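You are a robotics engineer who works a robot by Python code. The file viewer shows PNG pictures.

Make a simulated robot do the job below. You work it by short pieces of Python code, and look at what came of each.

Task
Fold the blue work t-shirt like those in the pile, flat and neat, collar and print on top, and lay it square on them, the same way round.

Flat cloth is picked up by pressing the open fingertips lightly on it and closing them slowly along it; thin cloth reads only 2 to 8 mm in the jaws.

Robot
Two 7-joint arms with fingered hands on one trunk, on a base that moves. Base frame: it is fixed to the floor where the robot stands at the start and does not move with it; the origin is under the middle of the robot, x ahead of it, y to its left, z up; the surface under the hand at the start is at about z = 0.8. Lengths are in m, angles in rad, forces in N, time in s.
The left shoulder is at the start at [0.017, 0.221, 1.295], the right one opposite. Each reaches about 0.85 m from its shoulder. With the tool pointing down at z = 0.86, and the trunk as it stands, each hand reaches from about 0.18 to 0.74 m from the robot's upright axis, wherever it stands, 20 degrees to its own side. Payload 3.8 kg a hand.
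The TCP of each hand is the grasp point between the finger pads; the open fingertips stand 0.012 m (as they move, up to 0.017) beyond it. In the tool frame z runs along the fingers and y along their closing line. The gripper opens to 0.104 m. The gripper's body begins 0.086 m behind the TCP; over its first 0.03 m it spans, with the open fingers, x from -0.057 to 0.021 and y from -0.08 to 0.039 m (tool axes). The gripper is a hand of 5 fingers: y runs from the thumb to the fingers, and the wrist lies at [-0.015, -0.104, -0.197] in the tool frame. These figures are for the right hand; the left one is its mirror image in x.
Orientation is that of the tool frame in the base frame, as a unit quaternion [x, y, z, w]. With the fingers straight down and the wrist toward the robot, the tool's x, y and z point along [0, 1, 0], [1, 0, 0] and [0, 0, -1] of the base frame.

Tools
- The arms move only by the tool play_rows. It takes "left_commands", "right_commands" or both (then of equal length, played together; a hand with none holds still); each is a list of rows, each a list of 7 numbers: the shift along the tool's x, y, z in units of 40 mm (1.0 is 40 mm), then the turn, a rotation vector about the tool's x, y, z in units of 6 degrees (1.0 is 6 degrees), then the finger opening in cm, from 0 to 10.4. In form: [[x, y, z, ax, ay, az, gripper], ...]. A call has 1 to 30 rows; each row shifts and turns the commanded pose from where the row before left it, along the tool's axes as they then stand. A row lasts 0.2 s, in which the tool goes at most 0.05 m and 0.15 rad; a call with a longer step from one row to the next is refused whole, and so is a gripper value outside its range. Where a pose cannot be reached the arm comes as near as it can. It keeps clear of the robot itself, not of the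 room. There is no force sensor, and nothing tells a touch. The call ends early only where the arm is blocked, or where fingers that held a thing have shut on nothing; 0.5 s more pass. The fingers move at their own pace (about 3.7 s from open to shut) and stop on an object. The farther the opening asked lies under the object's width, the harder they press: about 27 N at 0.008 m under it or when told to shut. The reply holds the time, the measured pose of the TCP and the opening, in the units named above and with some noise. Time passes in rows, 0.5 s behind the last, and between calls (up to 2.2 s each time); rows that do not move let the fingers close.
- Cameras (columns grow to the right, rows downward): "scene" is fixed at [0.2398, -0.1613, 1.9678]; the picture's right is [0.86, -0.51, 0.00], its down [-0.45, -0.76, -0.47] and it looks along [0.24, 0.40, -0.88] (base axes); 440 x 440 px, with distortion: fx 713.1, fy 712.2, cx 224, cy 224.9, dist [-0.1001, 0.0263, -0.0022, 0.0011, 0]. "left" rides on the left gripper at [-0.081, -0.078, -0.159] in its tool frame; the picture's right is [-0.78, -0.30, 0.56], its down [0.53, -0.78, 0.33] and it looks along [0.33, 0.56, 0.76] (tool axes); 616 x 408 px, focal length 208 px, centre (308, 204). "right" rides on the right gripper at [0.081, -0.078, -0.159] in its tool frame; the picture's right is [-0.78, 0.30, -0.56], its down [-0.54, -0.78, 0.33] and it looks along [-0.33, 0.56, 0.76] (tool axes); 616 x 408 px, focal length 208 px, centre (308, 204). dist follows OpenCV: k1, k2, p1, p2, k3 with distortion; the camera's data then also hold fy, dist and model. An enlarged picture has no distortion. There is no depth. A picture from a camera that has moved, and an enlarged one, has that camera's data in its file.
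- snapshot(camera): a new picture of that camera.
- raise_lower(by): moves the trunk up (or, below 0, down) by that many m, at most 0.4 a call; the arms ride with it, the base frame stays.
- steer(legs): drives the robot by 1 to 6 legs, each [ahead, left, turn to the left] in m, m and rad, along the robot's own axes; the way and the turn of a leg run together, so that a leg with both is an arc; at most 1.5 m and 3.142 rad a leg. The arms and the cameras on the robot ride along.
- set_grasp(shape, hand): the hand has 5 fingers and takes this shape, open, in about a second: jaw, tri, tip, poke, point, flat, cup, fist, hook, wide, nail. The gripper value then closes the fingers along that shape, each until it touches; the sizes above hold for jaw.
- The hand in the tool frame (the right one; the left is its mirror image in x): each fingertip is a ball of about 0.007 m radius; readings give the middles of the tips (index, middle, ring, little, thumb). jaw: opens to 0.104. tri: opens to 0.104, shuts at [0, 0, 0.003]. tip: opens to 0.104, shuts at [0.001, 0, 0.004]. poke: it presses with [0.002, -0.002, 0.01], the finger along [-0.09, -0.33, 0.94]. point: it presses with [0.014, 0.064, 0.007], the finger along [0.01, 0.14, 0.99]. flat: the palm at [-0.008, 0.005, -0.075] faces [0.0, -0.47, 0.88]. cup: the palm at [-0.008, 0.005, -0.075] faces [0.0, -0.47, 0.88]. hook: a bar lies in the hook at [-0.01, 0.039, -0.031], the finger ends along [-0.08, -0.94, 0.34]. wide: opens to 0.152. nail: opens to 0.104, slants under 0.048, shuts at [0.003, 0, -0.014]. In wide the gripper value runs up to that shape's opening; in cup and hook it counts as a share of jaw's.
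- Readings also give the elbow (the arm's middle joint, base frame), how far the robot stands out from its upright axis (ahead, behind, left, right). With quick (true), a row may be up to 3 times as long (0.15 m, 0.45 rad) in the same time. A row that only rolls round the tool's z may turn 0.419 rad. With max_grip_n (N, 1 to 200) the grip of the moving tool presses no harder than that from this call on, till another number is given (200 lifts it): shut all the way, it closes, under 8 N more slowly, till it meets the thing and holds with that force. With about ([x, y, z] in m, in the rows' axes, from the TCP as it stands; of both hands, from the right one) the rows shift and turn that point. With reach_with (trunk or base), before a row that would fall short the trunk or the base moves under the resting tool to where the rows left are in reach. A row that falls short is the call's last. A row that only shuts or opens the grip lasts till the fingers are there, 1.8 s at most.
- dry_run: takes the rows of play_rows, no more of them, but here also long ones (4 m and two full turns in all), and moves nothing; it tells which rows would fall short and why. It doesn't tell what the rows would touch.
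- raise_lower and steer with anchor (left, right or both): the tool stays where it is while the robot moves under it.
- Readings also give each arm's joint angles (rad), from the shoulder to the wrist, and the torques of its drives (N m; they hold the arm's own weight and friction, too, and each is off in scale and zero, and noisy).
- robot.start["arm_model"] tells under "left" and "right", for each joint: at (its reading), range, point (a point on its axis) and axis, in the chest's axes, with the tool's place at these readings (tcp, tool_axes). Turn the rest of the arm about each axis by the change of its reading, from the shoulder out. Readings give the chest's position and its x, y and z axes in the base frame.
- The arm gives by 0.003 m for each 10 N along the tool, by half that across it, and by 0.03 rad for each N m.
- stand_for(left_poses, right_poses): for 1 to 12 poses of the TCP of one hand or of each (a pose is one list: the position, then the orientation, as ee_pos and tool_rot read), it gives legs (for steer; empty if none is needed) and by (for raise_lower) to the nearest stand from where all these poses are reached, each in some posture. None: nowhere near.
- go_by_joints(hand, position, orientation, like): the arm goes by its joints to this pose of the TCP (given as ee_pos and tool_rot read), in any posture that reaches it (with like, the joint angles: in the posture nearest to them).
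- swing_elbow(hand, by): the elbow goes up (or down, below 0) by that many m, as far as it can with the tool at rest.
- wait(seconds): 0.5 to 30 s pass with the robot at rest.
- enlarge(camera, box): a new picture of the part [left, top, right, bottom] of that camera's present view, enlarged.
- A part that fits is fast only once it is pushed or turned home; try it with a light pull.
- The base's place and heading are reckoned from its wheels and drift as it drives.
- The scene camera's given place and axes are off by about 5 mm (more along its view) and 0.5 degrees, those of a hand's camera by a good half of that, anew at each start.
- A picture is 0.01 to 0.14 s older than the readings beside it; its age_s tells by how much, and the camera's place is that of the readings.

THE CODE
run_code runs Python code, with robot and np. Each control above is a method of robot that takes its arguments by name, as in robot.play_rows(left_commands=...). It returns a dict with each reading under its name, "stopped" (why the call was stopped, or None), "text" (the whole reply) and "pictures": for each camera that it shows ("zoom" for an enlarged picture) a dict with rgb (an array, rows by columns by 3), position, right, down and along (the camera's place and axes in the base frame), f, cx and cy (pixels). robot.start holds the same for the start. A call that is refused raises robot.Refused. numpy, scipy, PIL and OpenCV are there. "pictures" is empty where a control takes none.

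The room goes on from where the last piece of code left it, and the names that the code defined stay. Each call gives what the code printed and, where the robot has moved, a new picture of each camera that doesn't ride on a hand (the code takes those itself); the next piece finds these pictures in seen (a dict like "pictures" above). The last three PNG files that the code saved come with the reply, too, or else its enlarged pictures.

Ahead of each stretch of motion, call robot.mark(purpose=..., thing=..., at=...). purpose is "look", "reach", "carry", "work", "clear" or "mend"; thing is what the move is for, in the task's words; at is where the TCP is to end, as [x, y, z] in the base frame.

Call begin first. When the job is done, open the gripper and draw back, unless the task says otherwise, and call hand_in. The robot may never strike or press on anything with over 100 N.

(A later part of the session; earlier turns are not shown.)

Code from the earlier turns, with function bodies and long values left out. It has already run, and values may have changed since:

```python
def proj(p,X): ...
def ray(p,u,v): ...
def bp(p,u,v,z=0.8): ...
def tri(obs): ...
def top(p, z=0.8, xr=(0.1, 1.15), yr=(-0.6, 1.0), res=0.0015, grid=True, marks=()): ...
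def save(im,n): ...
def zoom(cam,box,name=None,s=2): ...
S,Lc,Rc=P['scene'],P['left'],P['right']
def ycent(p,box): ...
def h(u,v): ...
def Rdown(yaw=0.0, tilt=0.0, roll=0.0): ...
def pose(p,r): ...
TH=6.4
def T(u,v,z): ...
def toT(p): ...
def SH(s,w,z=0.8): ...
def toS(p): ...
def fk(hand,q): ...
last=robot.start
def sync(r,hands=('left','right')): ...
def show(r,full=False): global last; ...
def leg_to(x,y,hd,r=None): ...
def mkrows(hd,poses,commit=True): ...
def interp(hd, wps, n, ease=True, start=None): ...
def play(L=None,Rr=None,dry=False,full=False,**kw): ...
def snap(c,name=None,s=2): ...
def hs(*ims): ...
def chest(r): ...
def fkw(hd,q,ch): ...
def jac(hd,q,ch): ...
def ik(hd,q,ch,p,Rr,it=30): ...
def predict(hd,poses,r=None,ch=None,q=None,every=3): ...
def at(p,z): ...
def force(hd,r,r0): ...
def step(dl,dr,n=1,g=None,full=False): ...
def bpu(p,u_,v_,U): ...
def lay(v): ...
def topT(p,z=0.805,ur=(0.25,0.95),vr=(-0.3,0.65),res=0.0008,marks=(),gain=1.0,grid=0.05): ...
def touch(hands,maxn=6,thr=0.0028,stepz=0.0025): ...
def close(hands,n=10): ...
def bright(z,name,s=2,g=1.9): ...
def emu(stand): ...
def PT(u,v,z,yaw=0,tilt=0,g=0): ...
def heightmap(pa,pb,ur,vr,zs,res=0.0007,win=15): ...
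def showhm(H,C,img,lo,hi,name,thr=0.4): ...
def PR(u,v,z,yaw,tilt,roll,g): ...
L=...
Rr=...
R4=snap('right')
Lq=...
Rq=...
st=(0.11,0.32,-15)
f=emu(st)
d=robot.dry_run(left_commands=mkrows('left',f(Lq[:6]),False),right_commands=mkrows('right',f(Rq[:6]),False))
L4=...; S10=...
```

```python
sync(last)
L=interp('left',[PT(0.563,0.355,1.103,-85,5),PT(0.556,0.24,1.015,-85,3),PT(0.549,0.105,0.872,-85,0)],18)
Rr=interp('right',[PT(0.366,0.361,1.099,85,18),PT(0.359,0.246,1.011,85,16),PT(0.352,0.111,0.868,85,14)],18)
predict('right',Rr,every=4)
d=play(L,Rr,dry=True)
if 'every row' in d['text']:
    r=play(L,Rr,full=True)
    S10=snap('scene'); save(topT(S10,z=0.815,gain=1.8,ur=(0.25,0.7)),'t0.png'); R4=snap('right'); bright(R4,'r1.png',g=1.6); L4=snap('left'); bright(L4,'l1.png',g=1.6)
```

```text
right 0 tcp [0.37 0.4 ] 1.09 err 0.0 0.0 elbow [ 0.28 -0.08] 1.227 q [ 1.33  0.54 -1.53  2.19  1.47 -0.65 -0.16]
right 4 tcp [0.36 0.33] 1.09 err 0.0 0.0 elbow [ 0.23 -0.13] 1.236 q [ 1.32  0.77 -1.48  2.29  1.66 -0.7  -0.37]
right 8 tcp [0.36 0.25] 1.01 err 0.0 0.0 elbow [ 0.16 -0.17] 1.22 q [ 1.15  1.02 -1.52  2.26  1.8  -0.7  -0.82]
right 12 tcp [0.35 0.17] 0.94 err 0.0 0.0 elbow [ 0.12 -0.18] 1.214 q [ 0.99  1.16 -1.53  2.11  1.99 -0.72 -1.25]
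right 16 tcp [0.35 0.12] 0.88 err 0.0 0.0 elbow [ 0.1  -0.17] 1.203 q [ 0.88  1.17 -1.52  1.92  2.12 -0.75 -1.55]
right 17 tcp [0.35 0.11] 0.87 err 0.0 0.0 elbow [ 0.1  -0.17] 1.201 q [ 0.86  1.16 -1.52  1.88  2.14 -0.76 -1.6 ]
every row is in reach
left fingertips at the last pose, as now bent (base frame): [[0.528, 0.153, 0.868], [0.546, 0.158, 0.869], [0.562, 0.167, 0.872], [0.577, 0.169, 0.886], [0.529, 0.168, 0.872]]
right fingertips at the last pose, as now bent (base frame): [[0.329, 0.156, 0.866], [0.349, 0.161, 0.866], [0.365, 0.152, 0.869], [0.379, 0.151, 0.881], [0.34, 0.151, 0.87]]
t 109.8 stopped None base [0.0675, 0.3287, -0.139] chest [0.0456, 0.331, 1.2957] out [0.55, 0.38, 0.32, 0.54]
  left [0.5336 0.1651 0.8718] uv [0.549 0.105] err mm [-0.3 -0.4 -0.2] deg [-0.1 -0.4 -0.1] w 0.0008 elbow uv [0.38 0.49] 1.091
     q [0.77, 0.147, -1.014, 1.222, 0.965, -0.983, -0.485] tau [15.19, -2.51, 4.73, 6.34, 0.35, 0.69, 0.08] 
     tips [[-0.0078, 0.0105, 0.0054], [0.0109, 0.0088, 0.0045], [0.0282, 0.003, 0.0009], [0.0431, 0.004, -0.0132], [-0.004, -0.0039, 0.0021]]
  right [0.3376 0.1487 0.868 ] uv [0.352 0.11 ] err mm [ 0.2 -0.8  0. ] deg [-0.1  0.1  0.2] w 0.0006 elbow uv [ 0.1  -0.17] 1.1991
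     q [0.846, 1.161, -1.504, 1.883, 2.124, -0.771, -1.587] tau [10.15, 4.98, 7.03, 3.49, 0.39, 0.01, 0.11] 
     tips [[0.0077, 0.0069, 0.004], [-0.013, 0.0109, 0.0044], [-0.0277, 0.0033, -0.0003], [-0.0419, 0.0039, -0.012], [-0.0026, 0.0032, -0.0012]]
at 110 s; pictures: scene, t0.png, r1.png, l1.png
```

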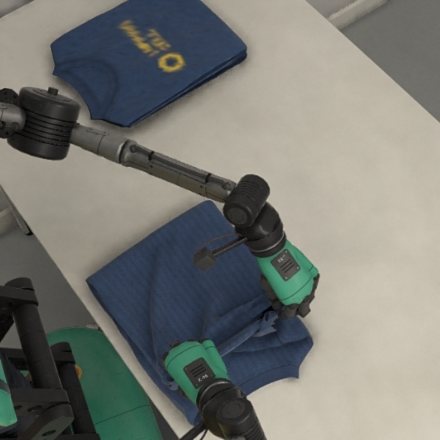

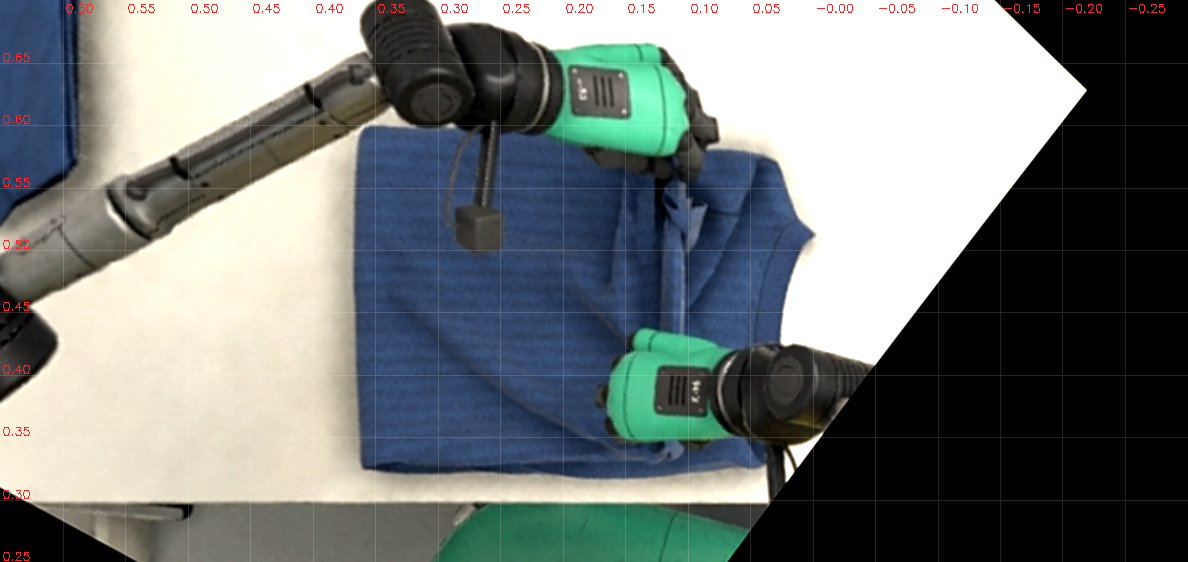

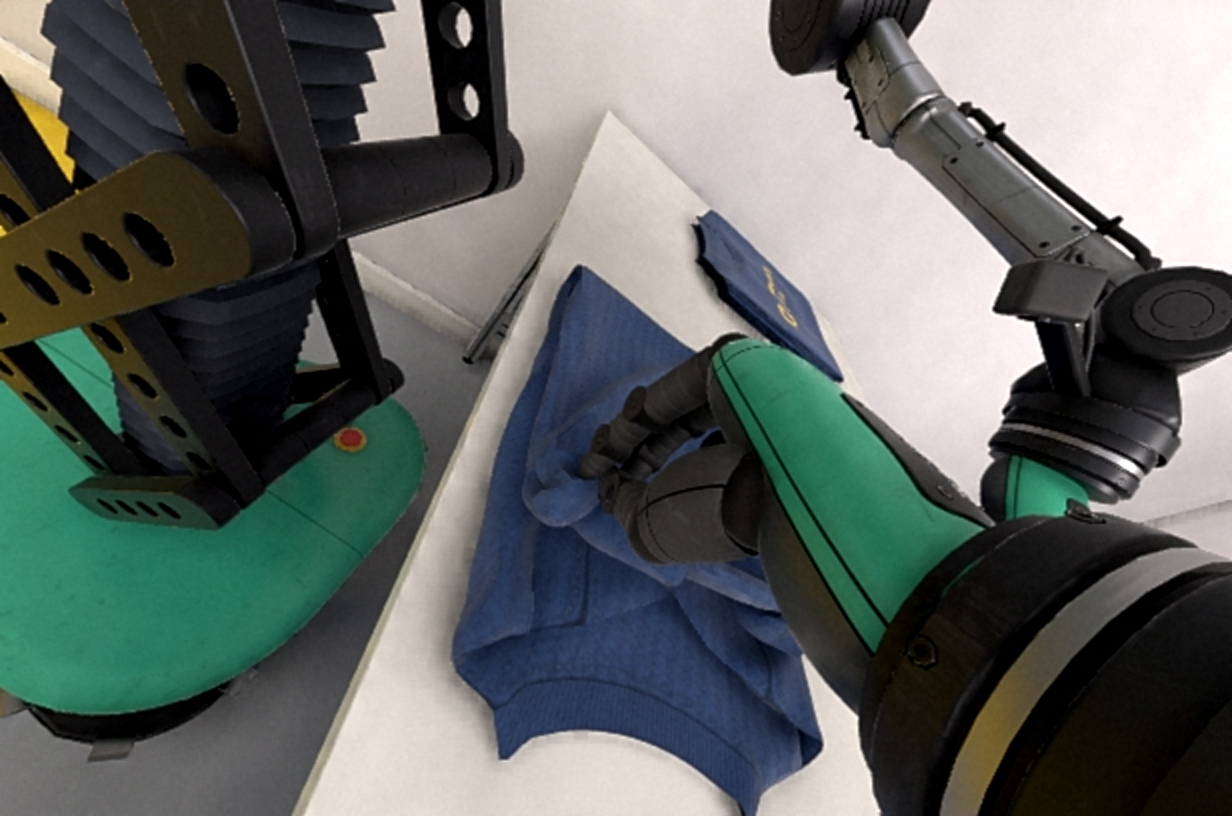

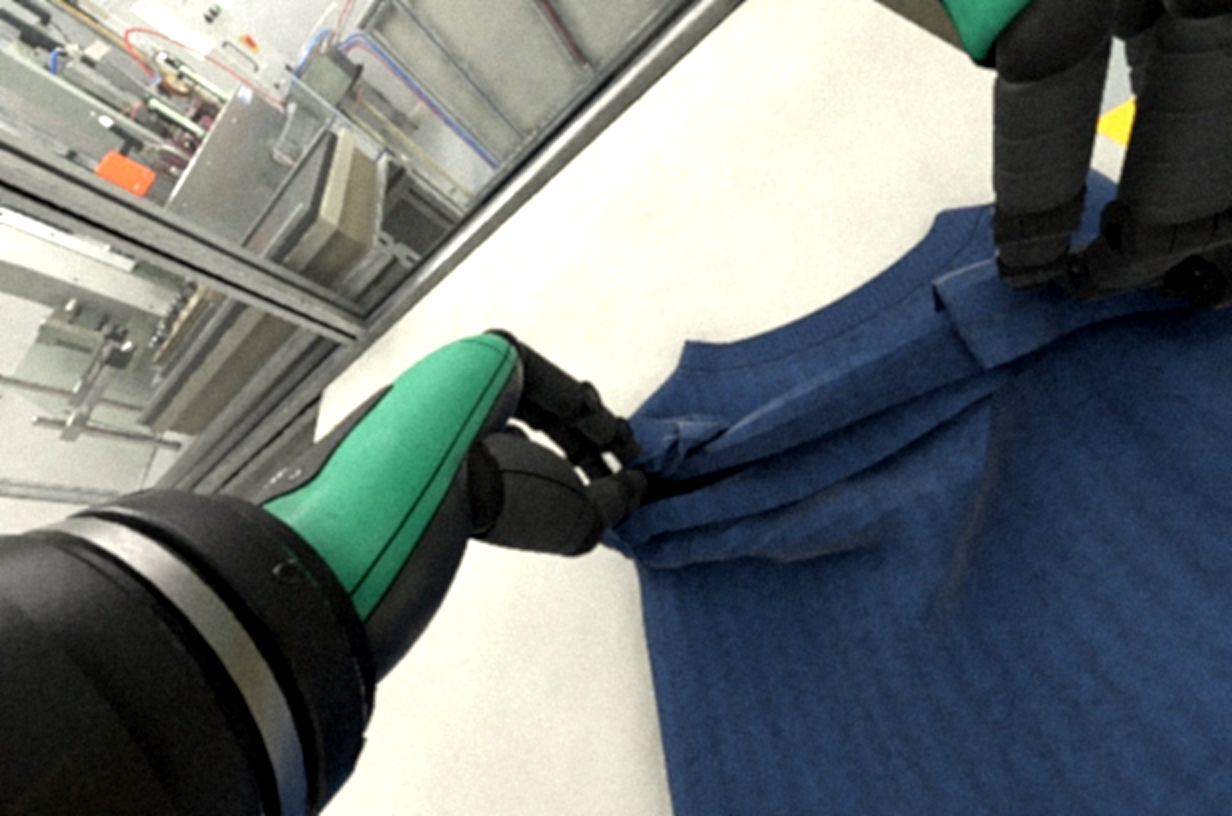

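```python
L=interp('left',[PT(0.550,0.078,0.850,-85,-2),PT(0.551,0.064,0.837,-85,-3)],5)
Rr=interp('right',[PT(0.353,0.086,0.846,85,14),PT(0.353,0.074,0.834,85,14)],5)
L2_=[PT(0.551,0.064,0.837,-85,-3,2.4)]; R2_=[PT(0.353,0.074,0.834,85,14,2.4)]
L2_+=interp('left',[PT(0.551,0.04,0.833,-85,0,2.6),PT(0.551,0.012,0.832,-85,2,2.6),PT(0.555,0.005,0.85,-85,3,3.0),PT(0.575,0.06,0.90,-85,3,3.4)],11,start=L2_[0])
R2_+=interp('right',[PT(0.353,0.05,0.830,85,7,2.6),PT(0.353,0.02,0.828,85,2,2.6),PT(0.353,0.012,0.848,82,0,3.0),PT(0.36,0.05,0.895,68,0,3.4)],11,start=R2_[0])
predict('right',Rr+R2_,every=4);predict('left',L+L2_,every=4)
d=play(L+L2_,Rr+R2_,dry=True)
```

```text
right 0 tcp [0.35 0.11] 0.86 err 0.0 0.0 elbow [ 0.1  -0.17] 1.198 q [ 0.84  1.16 -1.5   1.86  2.14 -0.77 -1.62]
right 4 tcp [0.35 0.07] 0.83 err 0.0 0.0 elbow [ 0.1  -0.17] 1.189 q [ 0.78  1.14 -1.48  1.72  2.22 -0.82 -1.77]
right 8 tcp [0.35 0.05] 0.83 err 0.0 0.0 elbow [ 0.1  -0.17] 1.199 q [ 0.85  1.16 -1.53  1.75  2.07 -0.81 -1.64]
right 12 tcp [0.35 0.01] 0.86 err 0.0 0.0 elbow [ 0.08 -0.19] 1.229 q [ 0.94  1.29 -1.54  1.88  1.92 -0.79 -1.39]
right 16 tcp [0.36 0.05] 0.9 err 0.0 0.0 elbow [ 0.07 -0.19] 1.239 q [ 0.98  1.33 -1.55  2.06  1.73 -0.68 -0.99]
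left 0 tcp [0.55 0.1 ] 0.87 err 0.0 0.0 elbow [0.38 0.48] 1.093 q [ 0.78  0.12 -1.02  1.17  0.97 -0.98 -0.49]
left 4 tcp [0.55 0.06] 0.84 err 0.0 0.0 elbow [0.38 0.43] 1.108 q [ 0.84 -0.07 -1.04  0.86  0.97 -0.91 -0.57]
left 8 tcp [0.55 0.03] 0.83 err 0.0 0.0 elbow [0.37 0.39] 1.12 q [ 0.87 -0.2  -1.01  0.65  1.03 -0.81 -0.69]
left 12 tcp [0.56 0.01] 0.87 err 0.0 0.0 elbow [0.38 0.39] 1.134 q [ 0.92 -0.21 -0.99  0.66  1.05 -0.83 -0.68]
left 16 tcp [0.57 0.06] 0.9 err 0.0 0.0 elbow [0.39 0.45] 1.115 q [ 0.88  0.   -0.98  1.    1.03 -0.95 -0.57]
every row is in reach
left fingertips at the last pose, as now bent (base frame): [[0.559, 0.111, 0.896], [0.577, 0.116, 0.897], [0.593, 0.125, 0.9], [0.607, 0.128, 0.914], [0.56, 0.125, 0.898]]
right fingertips at the last pose, as now bent (base frame): [[0.346, 0.098, 0.891], [0.367, 0.096, 0.89], [0.38, 0.084, 0.895], [0.394, 0.082, 0.907], [0.356, 0.091, 0.896]]
at 110 s; pictures: scene
```

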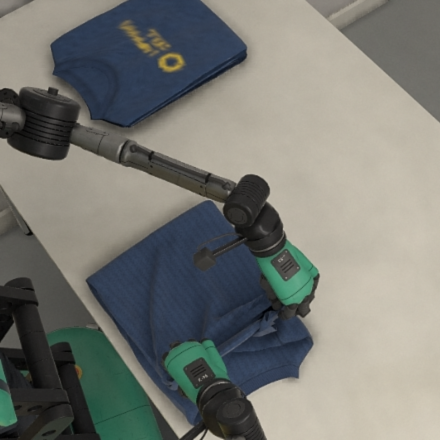

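```python
r=play(L,Rr)
S10=snap('scene'); save(topT(S10,z=0.815,gain=1.8,ur=(0.25,0.7),vr=(-0.1,0.5),res=0.0006),'t0.png'); R4=zoom('right',[180,160,440,408]); bright(R4,'r1.png',g=1.6); L4=zoom('left',[260,80,560,340]); bright(L4,'l1.png',g=1.6)
```

```text
t 111.3 stopped None base [0.0675, 0.3287, -0.139] chest [0.0457, 0.3309, 1.2962] out [0.57, 0.38, 0.32, 0.54]
  left [0.5402 0.1245 0.8378] uv [0.551 0.064] err mm [-0.2 -0.5  0.8] deg [-0.3  0.1 -0.1] w 0.0006 elbow uv [0.38 0.43] 1.111
  right [0.3431 0.1122 0.8339] uv [0.353 0.073] err mm [ 0.5 -0.7 -0.1] deg [ 0.   0.2 -0.1] w 0.0006 elbow uv [ 0.1  -0.17] 1.1889
at 111 s; pictures: scene, t0.png, r1.png, l1.png
```

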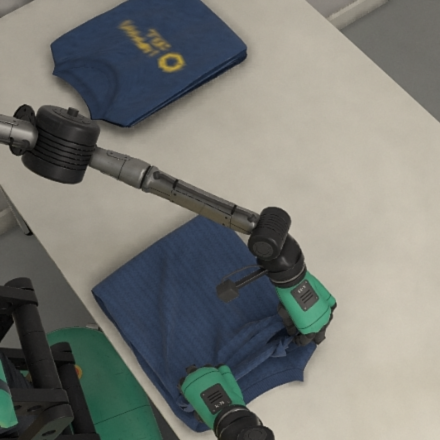

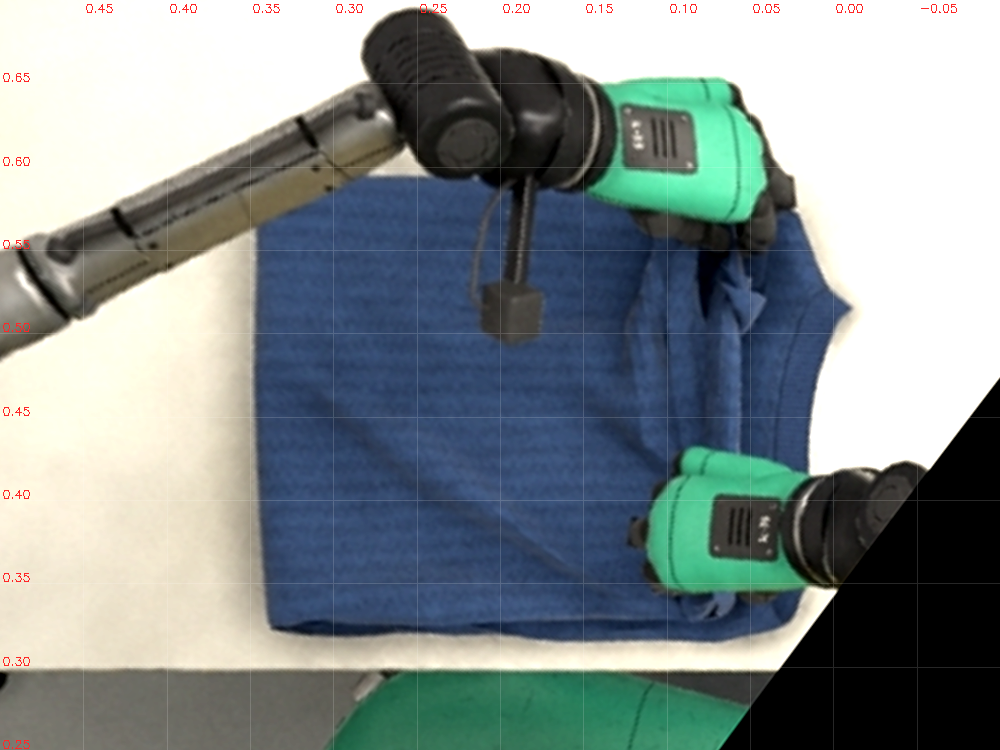

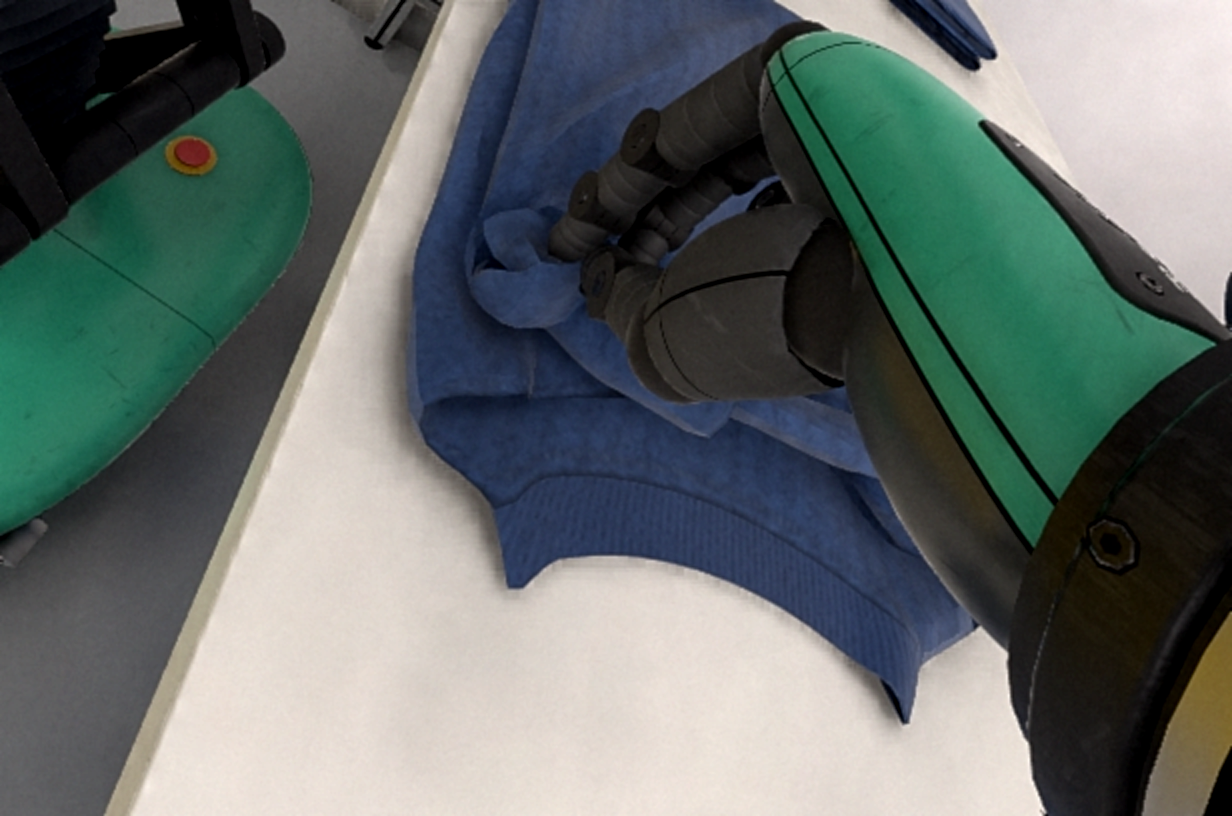

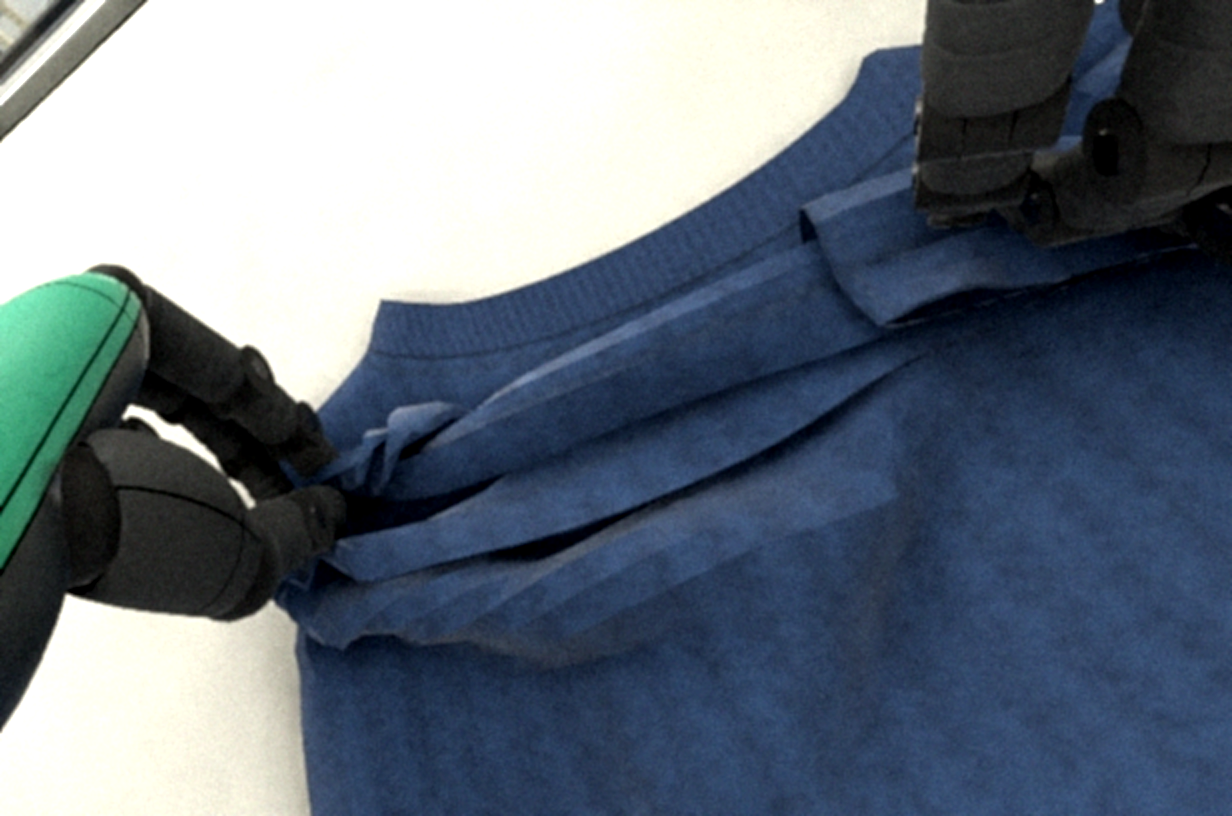

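```python
robot.mark(purpose='clear',thing='blue work t-shirt',at=[float(x) for x in T(0.36,0.05,0.895)])
L2_=[PT(0.551,0.064,0.837,-85,-3,2.6)]; R2_=[PT(0.353,0.074,0.834,85,14,2.4)]
L2_+=interp('left',[PT(0.551,0.04,0.833,-85,0,2.8),PT(0.551,0.004,0.832,-85,2,2.6),PT(0.553,-0.002,0.85,-85,3,3.0),PT(0.55,0.10,0.885,-85,3,3.4)],12,start=L2_[0])
R2_+=interp('right',[PT(0.353,0.05,0.830,85,7,2.6),PT(0.353,0.012,0.828,85,2,2.6),PT(0.353,0.005,0.848,82,0,3.0),PT(0.35,0.06,0.895,60,0,3.4)],12,start=R2_[0])
d=play(L2_,R2_,dry=True)
if 'every row' in d['text']:
    r=play(L2_,R2_)
    S10=snap('scene'); save(topT(S10,z=0.815,gain=1.8,ur=(0.25,0.7),vr=(-0.1,0.5),res=0.0006),'t0.png'); R4=snap('right'); bright(R4,'r1.png',g=1.6); L4=zoom('left',[260,80,560,340]); bright(L4,'l1.png',g=1.6)
```

```text
every row is in reach
left fingertips at the last pose, as now bent (base frame): [[0.53, 0.148, 0.881], [0.547, 0.153, 0.882], [0.563, 0.163, 0.885], [0.578, 0.166, 0.899], [0.531, 0.163, 0.884]]
right fingertips at the last pose, as now bent (base frame): [[0.336, 0.107, 0.891], [0.356, 0.103, 0.89], [0.368, 0.089, 0.895], [0.381, 0.085, 0.907], [0.345, 0.099, 0.896]]
t 115.2 stopped None base [0.0675, 0.3287, -0.139] chest [0.0458, 0.3303, 1.2958] out [0.56, 0.38, 0.34, 0.57]
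  left [0.5353 0.1594 0.8852] uv [0.55  0.099] err mm [-0.1 -1.3  0.2] deg [0.1 0.2 0.2] w 0.0334 elbow uv [0.44 0.51] 1.1608
  right [0.3411 0.0977 0.8947] uv [0.35  0.059] err mm [-0.  -0.9 -0.3] deg [-0.1 -0.1 -0.1] w 0.0333 elbow uv [ 0.06 -0.19] 1.243
at 115 s; pictures: scene, t0.png, r1.png, l1.png
```

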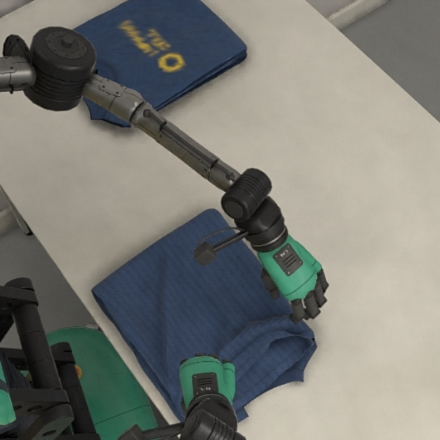

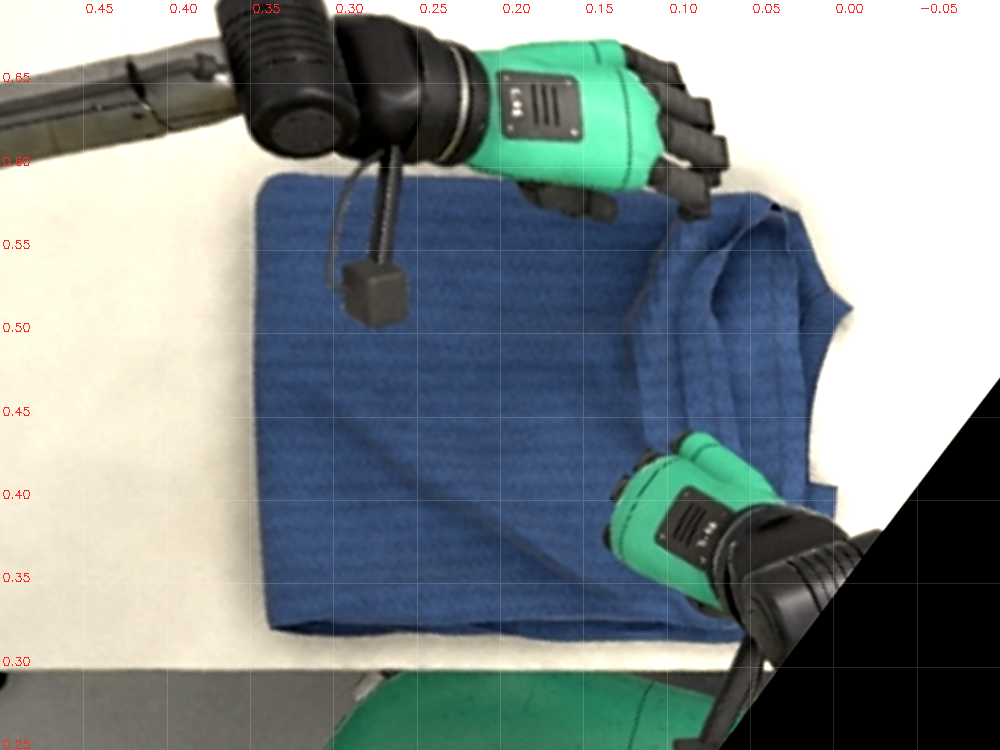

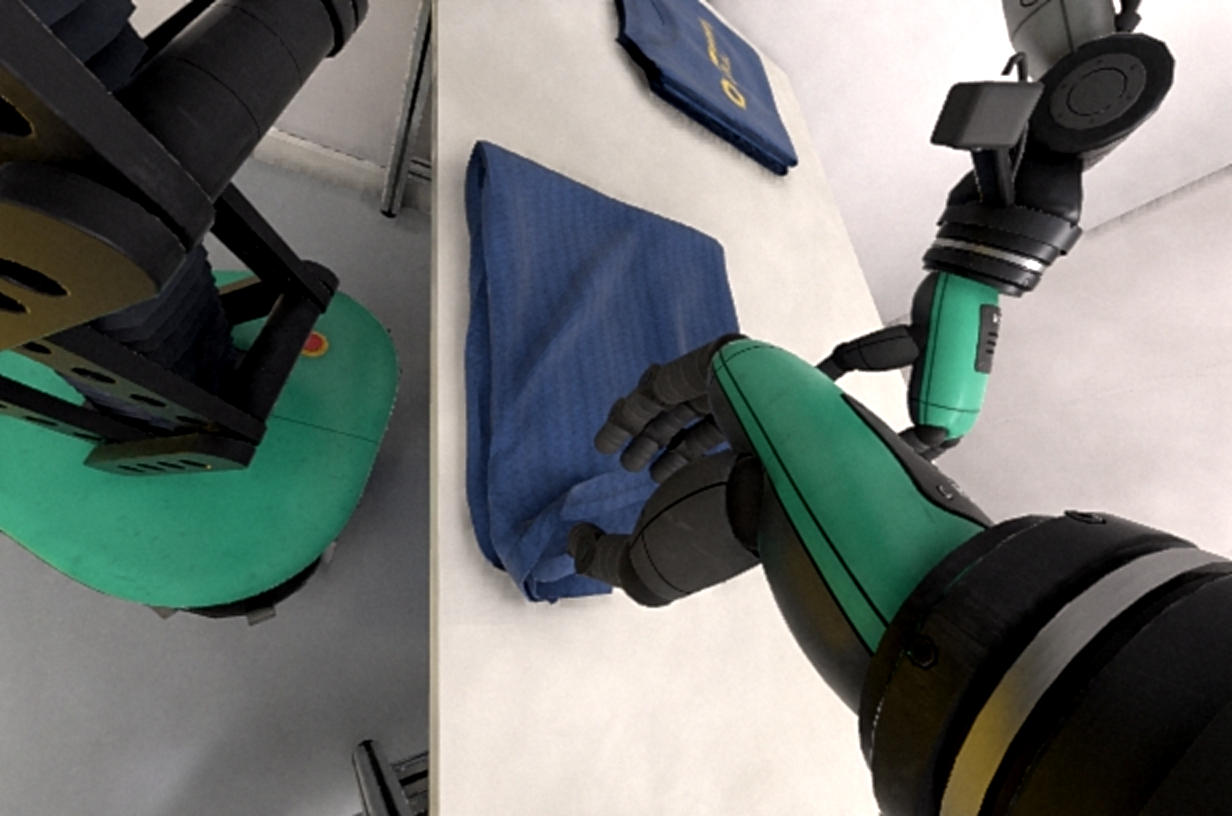

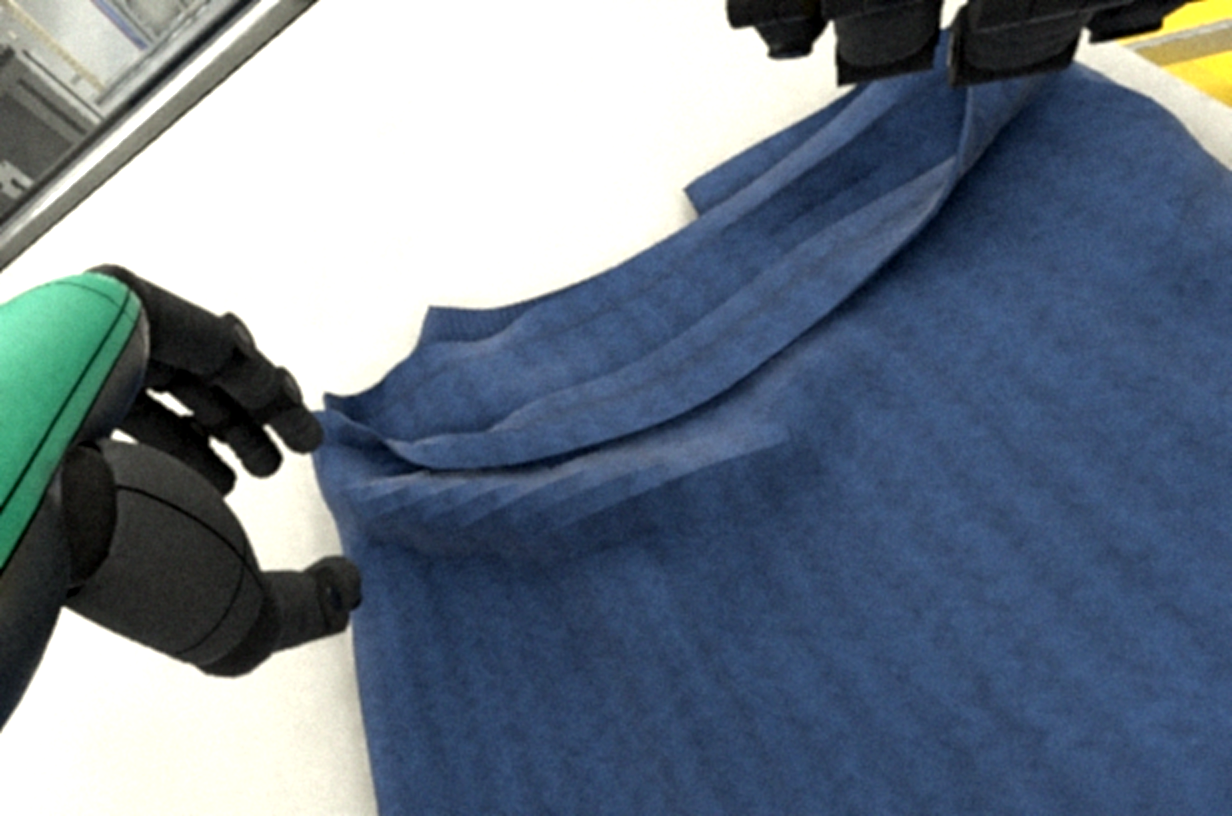

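```python
robot.mark(purpose='work',thing='blue work t-shirt',at=[float(x) for x in T(0.47,0.01,0.827)])
L=interp('left',[PT(0.575,0.22,0.905,-90,0,3.8),PT(0.58,0.33,0.90,-95,0,4.2)],9)
Rr=interp('right',[PT(0.39,0.10,0.885,66,0,2.8),PT(0.45,0.15,0.86,70,0,2.2),PT(0.468,0.152,0.829,72,0,2.0)],9)
R2_=interp('right',[PT(0.468,0.10,0.827,72,0,2.0),PT(0.468,0.02,0.826,70,0,2.0),PT(0.465,0.0,0.832,68,0,2.0),PT(0.445,0.0,0.865,55,0,2.4),PT(0.40,0.06,0.895,25,0,3.2)],16,start=Rr[-1])
L=L+[L[-1]]*16; Rr=Rr+R2_
predict('right',Rr,every=4);predict('left',L[:9],every=4)
d=play(L,Rr,dry=True)
if 'every row' in d['text']:
    r=play(L,Rr)
    S10=snap('scene'); save(topT(S10,z=0.815,gain=1.8,ur=(0.25,0.7),vr=(-0.1,0.5),res=0.0006),'t0.png'); R4=snap('right'); bright(R4,'r1.png',g=1.6); L4=snap('left'); bright(L4,'l1.png',g=1.6)
```

```text
right 0 tcp [0.36 0.07] 0.89 err 0.0 0.0 elbow [ 0.07 -0.19] 1.235 q [ 0.94  1.33 -1.54  2.13  1.53 -0.6  -0.71]
right 4 tcp [0.42 0.13] 0.87 err 0.0 0.0 elbow [ 0.15 -0.16] 1.19 q [ 0.98  0.99 -1.54  1.92  1.49 -0.69 -0.69]
right 8 tcp [0.47 0.15] 0.83 err 0.0 0.0 elbow [ 0.2  -0.12] 1.157 q [ 0.95  0.76 -1.53  1.61  1.59 -0.71 -0.89]
right 12 tcp [0.47 0.08] 0.83 err 0.0 0.0 elbow [ 0.17 -0.14] 1.167 q [ 0.92  0.87 -1.46  1.54  1.78 -0.77 -1.15]
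right 16 tcp [ 0.46 -0.  ] 0.85 err 0.0 0.0 elbow [ 0.13 -0.17] 1.193 q [ 0.91  1.07 -1.41  1.6   1.86 -0.74 -1.13]
right 20 tcp [0.42 0.02] 0.89 err 0.0 0.0 elbow [ 0.08 -0.19] 1.228 q [ 0.94  1.28 -1.5   1.99  1.34 -0.52 -0.29]
right 24 tcp [0.4  0.06] 0.9 err 0.0 0.0 elbow [ 0.07 -0.19] 1.222 q [ 0.82  1.29 -1.45  2.21  0.68 -0.62  0.52]
left 0 tcp [0.55 0.12] 0.89 err 0.0 0.0 elbow [0.44 0.52] 1.164 q [ 1.11  0.32 -1.52  1.3   1.38 -0.69 -0.36]
left 4 tcp [0.58 0.23] 0.9 err 0.0 0.0 elbow [0.43 0.61] 1.181 q [ 1.11  0.62 -1.47  1.49  1.56 -0.8  -0.62]
left 8 tcp [0.58 0.33] 0.9 err 0.0 0.0 elbow [0.41 0.68] 1.19 q [ 1.05  0.87 -1.41  1.57  1.74 -0.86 -0.93]
every row is in reach
left fingertips at the last pose, as now bent (base frame): [[0.534, 0.368, 0.897], [0.551, 0.368, 0.897], [0.568, 0.368, 0.901], [0.583, 0.366, 0.913], [0.539, 0.417, 0.898]]
right fingertips at the last pose, as now bent (base frame): [[0.408, 0.121, 0.891], [0.417, 0.106, 0.891], [0.426, 0.093, 0.894], [0.435, 0.081, 0.907], [0.369, 0.09, 0.892]]
t 120.5 stopped None base [0.0675, 0.3287, -0.139] chest [0.0458, 0.3308, 1.2952] out [0.53, 0.38, 0.5, 0.56]
  left [0.5395 0.3918 0.9001] uv [0.58  0.329] err mm [-0.1 -0.8  0.1] deg [-0.   0.1 -0. ] w 0.0412 elbow uv [0.41 0.68] 1.1891
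  right [0.3909 0.1035 0.895 ] uv [0.4   0.059] err mm [ 0.1 -0.7  0. ] deg [-0.2 -0.  -0.2] w 0.031 elbow uv [ 0.07 -0.18] 1.223
at 121 s; pictures: scene, t0.png, r1.png, l1.png
```

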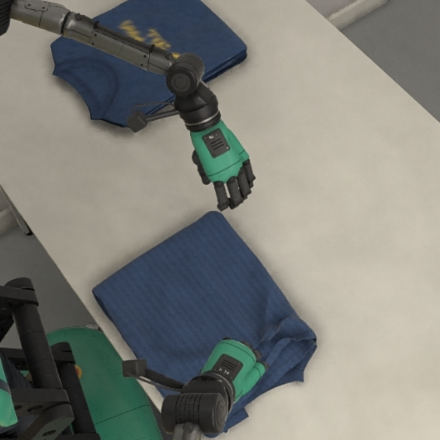

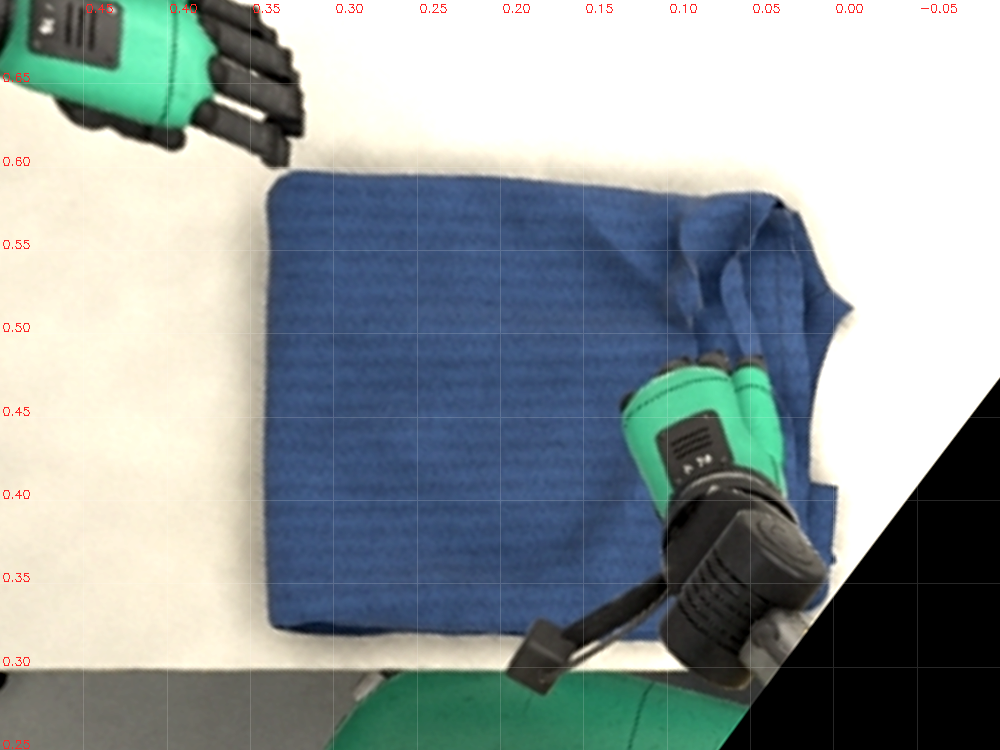

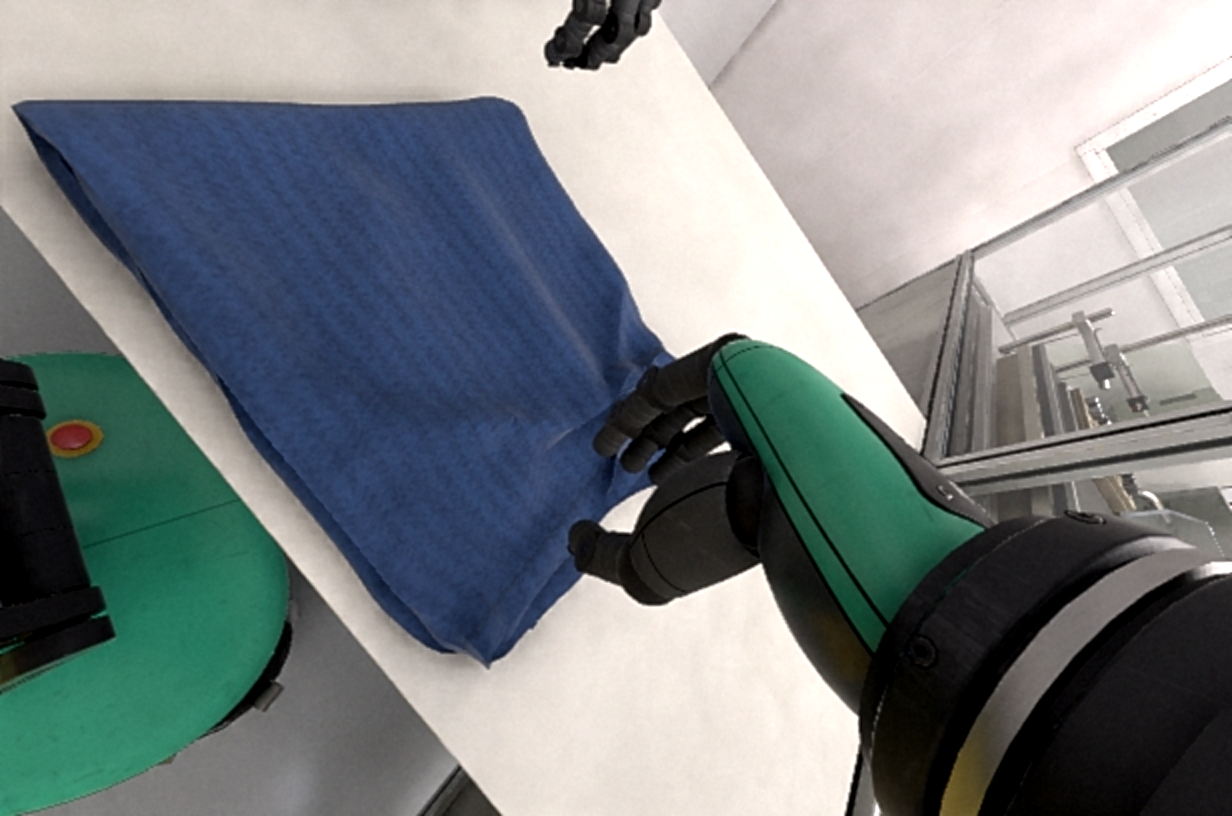

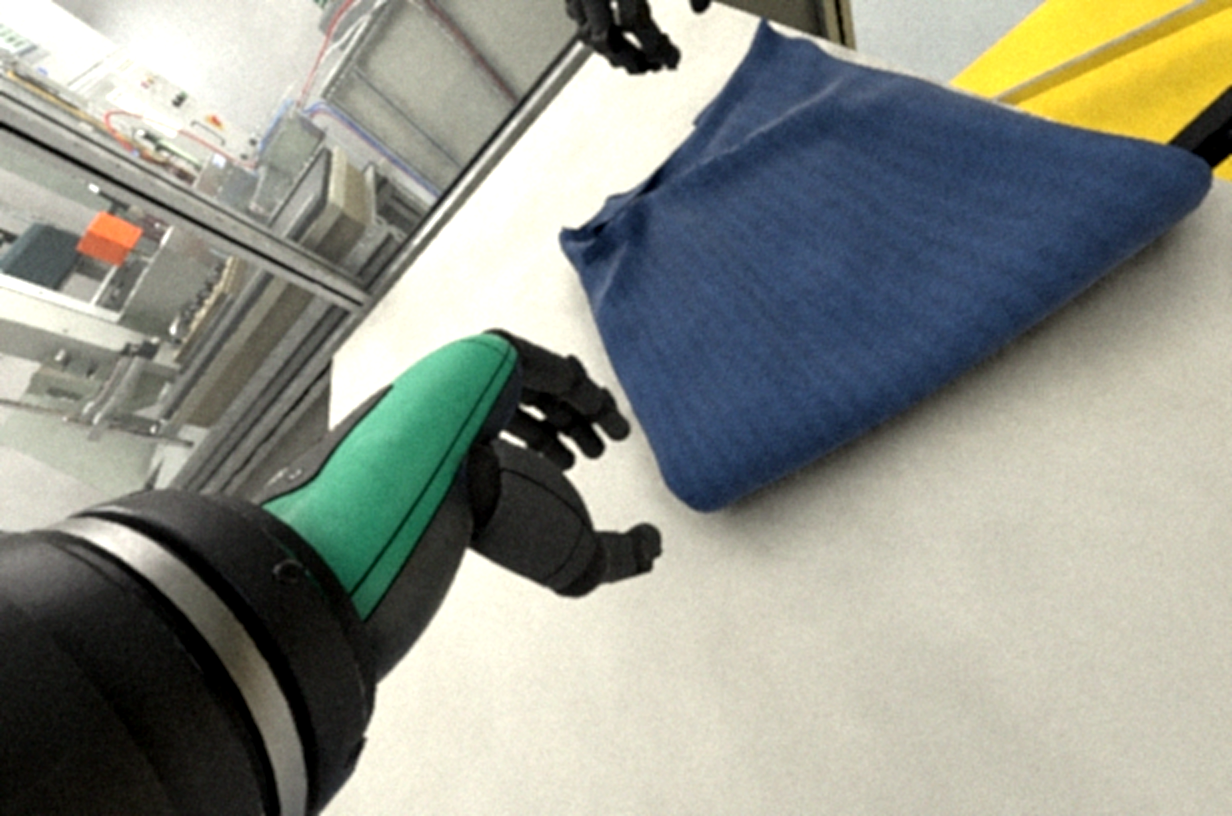

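```python
Za=zoom('scene',[235,300,335,400]); bright(Za,'z.png'); Zl=zoom('left',[260,0,440,160]); bright(Zl,'z2.png')
save(topT(S,z=0.833,gain=1.8,ur=(0.45,0.95),vr=(0.5,0.95),res=0.0006),'t0.png')
```

```text
at 121 s; pictures: z.png, z2.png, t0.png
```

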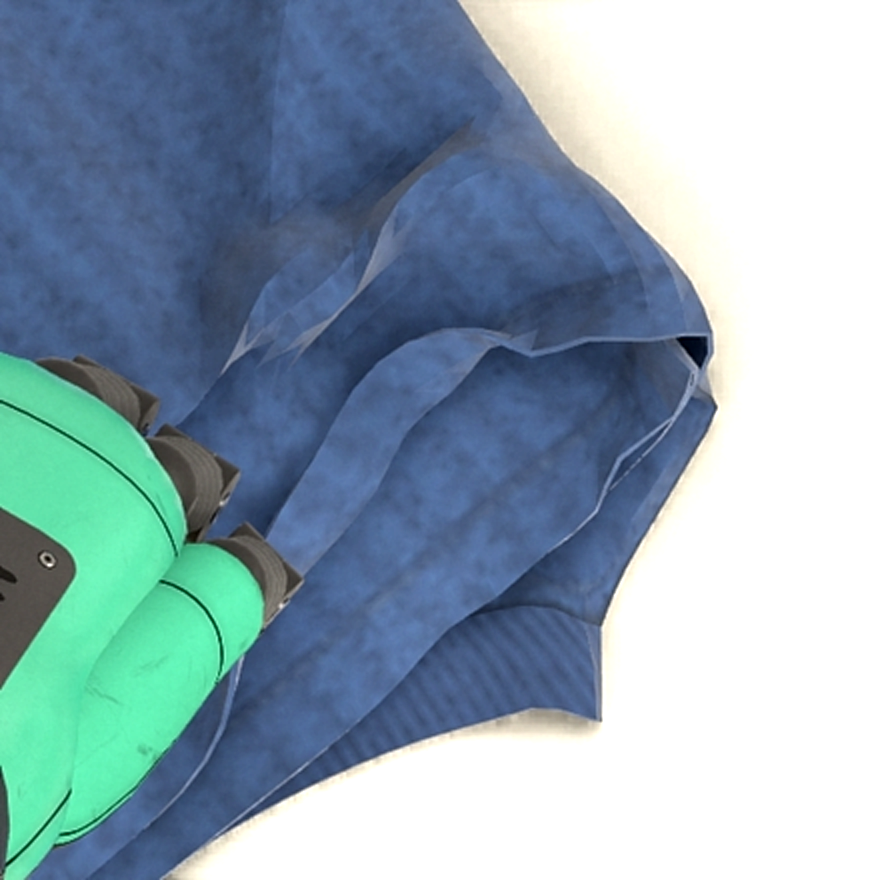

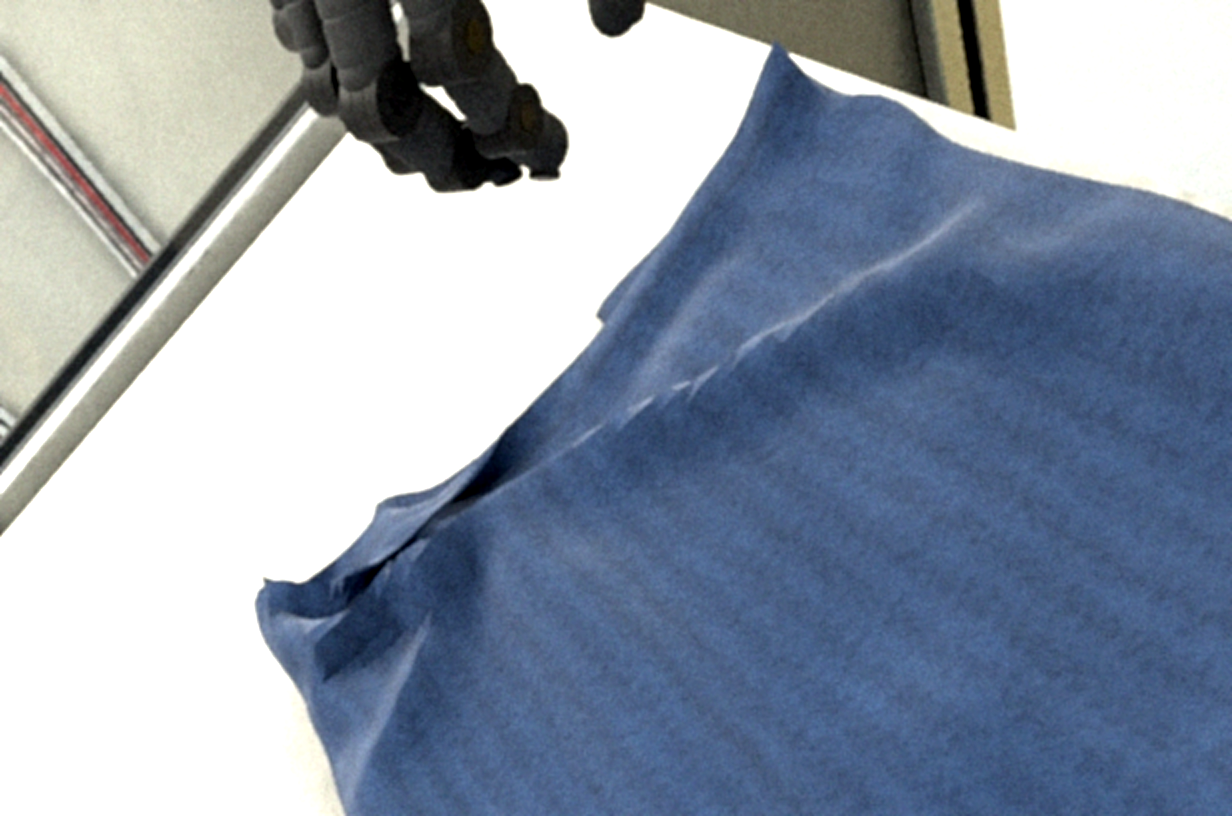

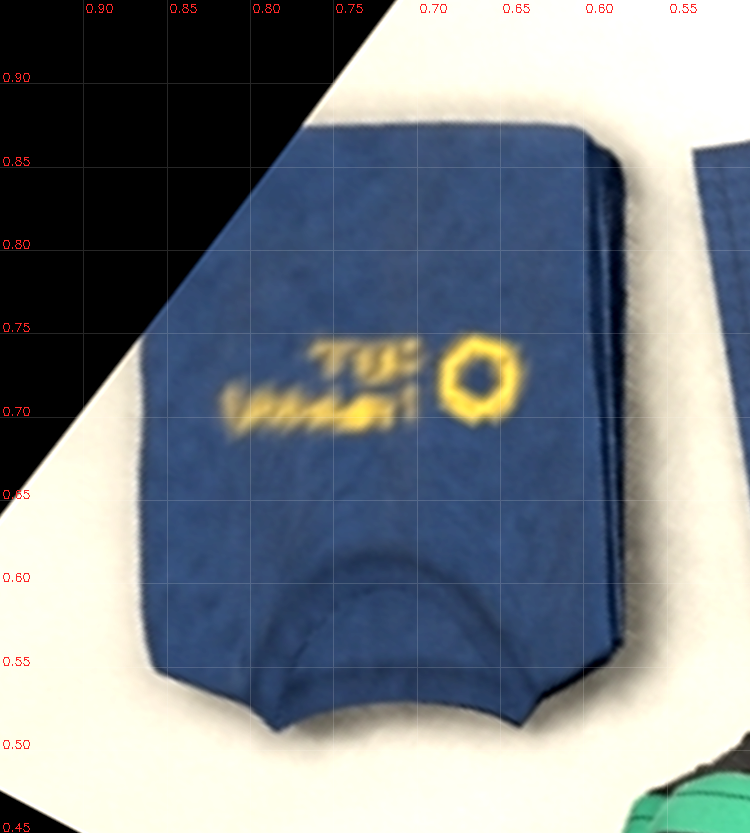

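```python
robot.mark(purpose='work',thing='blue work t-shirt',at=[float(x) for x in T(0.527,0.01,0.828)])
Rr=interp('right',[PT(0.48,0.115,0.875,48,0,2.4),PT(0.524,0.132,0.830,60,0,2.0)],7)
Rr+=interp('right',[PT(0.526,0.08,0.828,60,0,2.0),PT(0.526,0.02,0.825,58,0,2.0),PT(0.523,-0.002,0.829,56,0,2.0),PT(0.49,0.0,0.865,42,0,2.4),PT(0.39,0.12,0.90,-5,0,3.4)],18,start=Rr[-1])
predict('right',Rr,every=4)
d=play(None,Rr,dry=True)
if 'every row' in d['text']:
    r=play(None,Rr)
    S10=snap('scene'); save(topT(S10,z=0.815,gain=1.8,ur=(0.25,0.7),vr=(-0.1,0.5),res=0.0006),'t0.png'); Za=zoom('scene',[215,300,335,420]); bright(Za,'z.png'); L4=zoom('left',[260,0,440,160]); bright(L4,'l1.png',g=1.6)
```

```text
right 0 tcp [0.41 0.07] 0.89 err 0.0 0.0 elbow [ 0.09 -0.18] 1.215 q [ 0.86  1.24 -1.46  2.17  0.76 -0.62  0.42]
right 4 tcp [0.49 0.12] 0.87 err 0.0 0.0 elbow [ 0.19 -0.14] 1.183 q [ 1.04  0.87 -1.56  1.74  1.36 -0.61 -0.36]
right 8 tcp [0.53 0.1 ] 0.83 err 0.0 0.0 elbow [ 0.21 -0.12] 1.163 q [ 1.    0.73 -1.51  1.42  1.69 -0.67 -0.88]
right 12 tcp [ 0.52 -0.  ] 0.83 err 0.0 0.0 elbow [ 0.18 -0.14] 1.169 q [ 0.95  0.85 -1.41  1.3   1.88 -0.75 -1.13]
right 16 tcp [0.47 0.01] 0.88 err 0.0 0.0 elbow [ 0.12 -0.18] 1.218 q [ 1.02  1.17 -1.55  1.85  1.27 -0.51 -0.11]
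right 20 tcp [0.42 0.06] 0.9 err 0.0 0.0 elbow [ 0.09 -0.18] 1.207 q [ 0.82  1.21 -1.44  2.21  0.46 -0.79  0.92]
right 24 tcp [0.39 0.12] 0.9 err 0.0 0.0 elbow [ 0.11 -0.16] 1.164 q [ 0.71  1.05 -1.44  2.35  0.18 -1.21  1.32]
every row is in reach
right fingertips at the last pose, as now bent (base frame): [[0.397, 0.168, 0.896], [0.397, 0.151, 0.896], [0.398, 0.135, 0.899], [0.4, 0.119, 0.912], [0.35, 0.161, 0.897]]
t 125.9 stopped None base [0.0675, 0.3287, -0.139] chest [0.0456, 0.3311, 1.2963] out [0.53, 0.38, 0.5, 0.52]
  left [0.5396 0.3921 0.9004] uv [0.58 0.33] err mm [-0.  -0.5  0.4] deg [-0.   0.1 -0. ] w 0.0412 elbow uv [0.41 0.68] 1.19
  right [0.3745 0.162  0.9003] uv [0.39  0.119] err mm [ 0.3 -0.7  0.3] deg [ 0.1 -0.2 -0.1] w 0.0346 elbow uv [ 0.11 -0.16] 1.1629
at 126 s; pictures: scene, t0.png, z.png, l1.png
```

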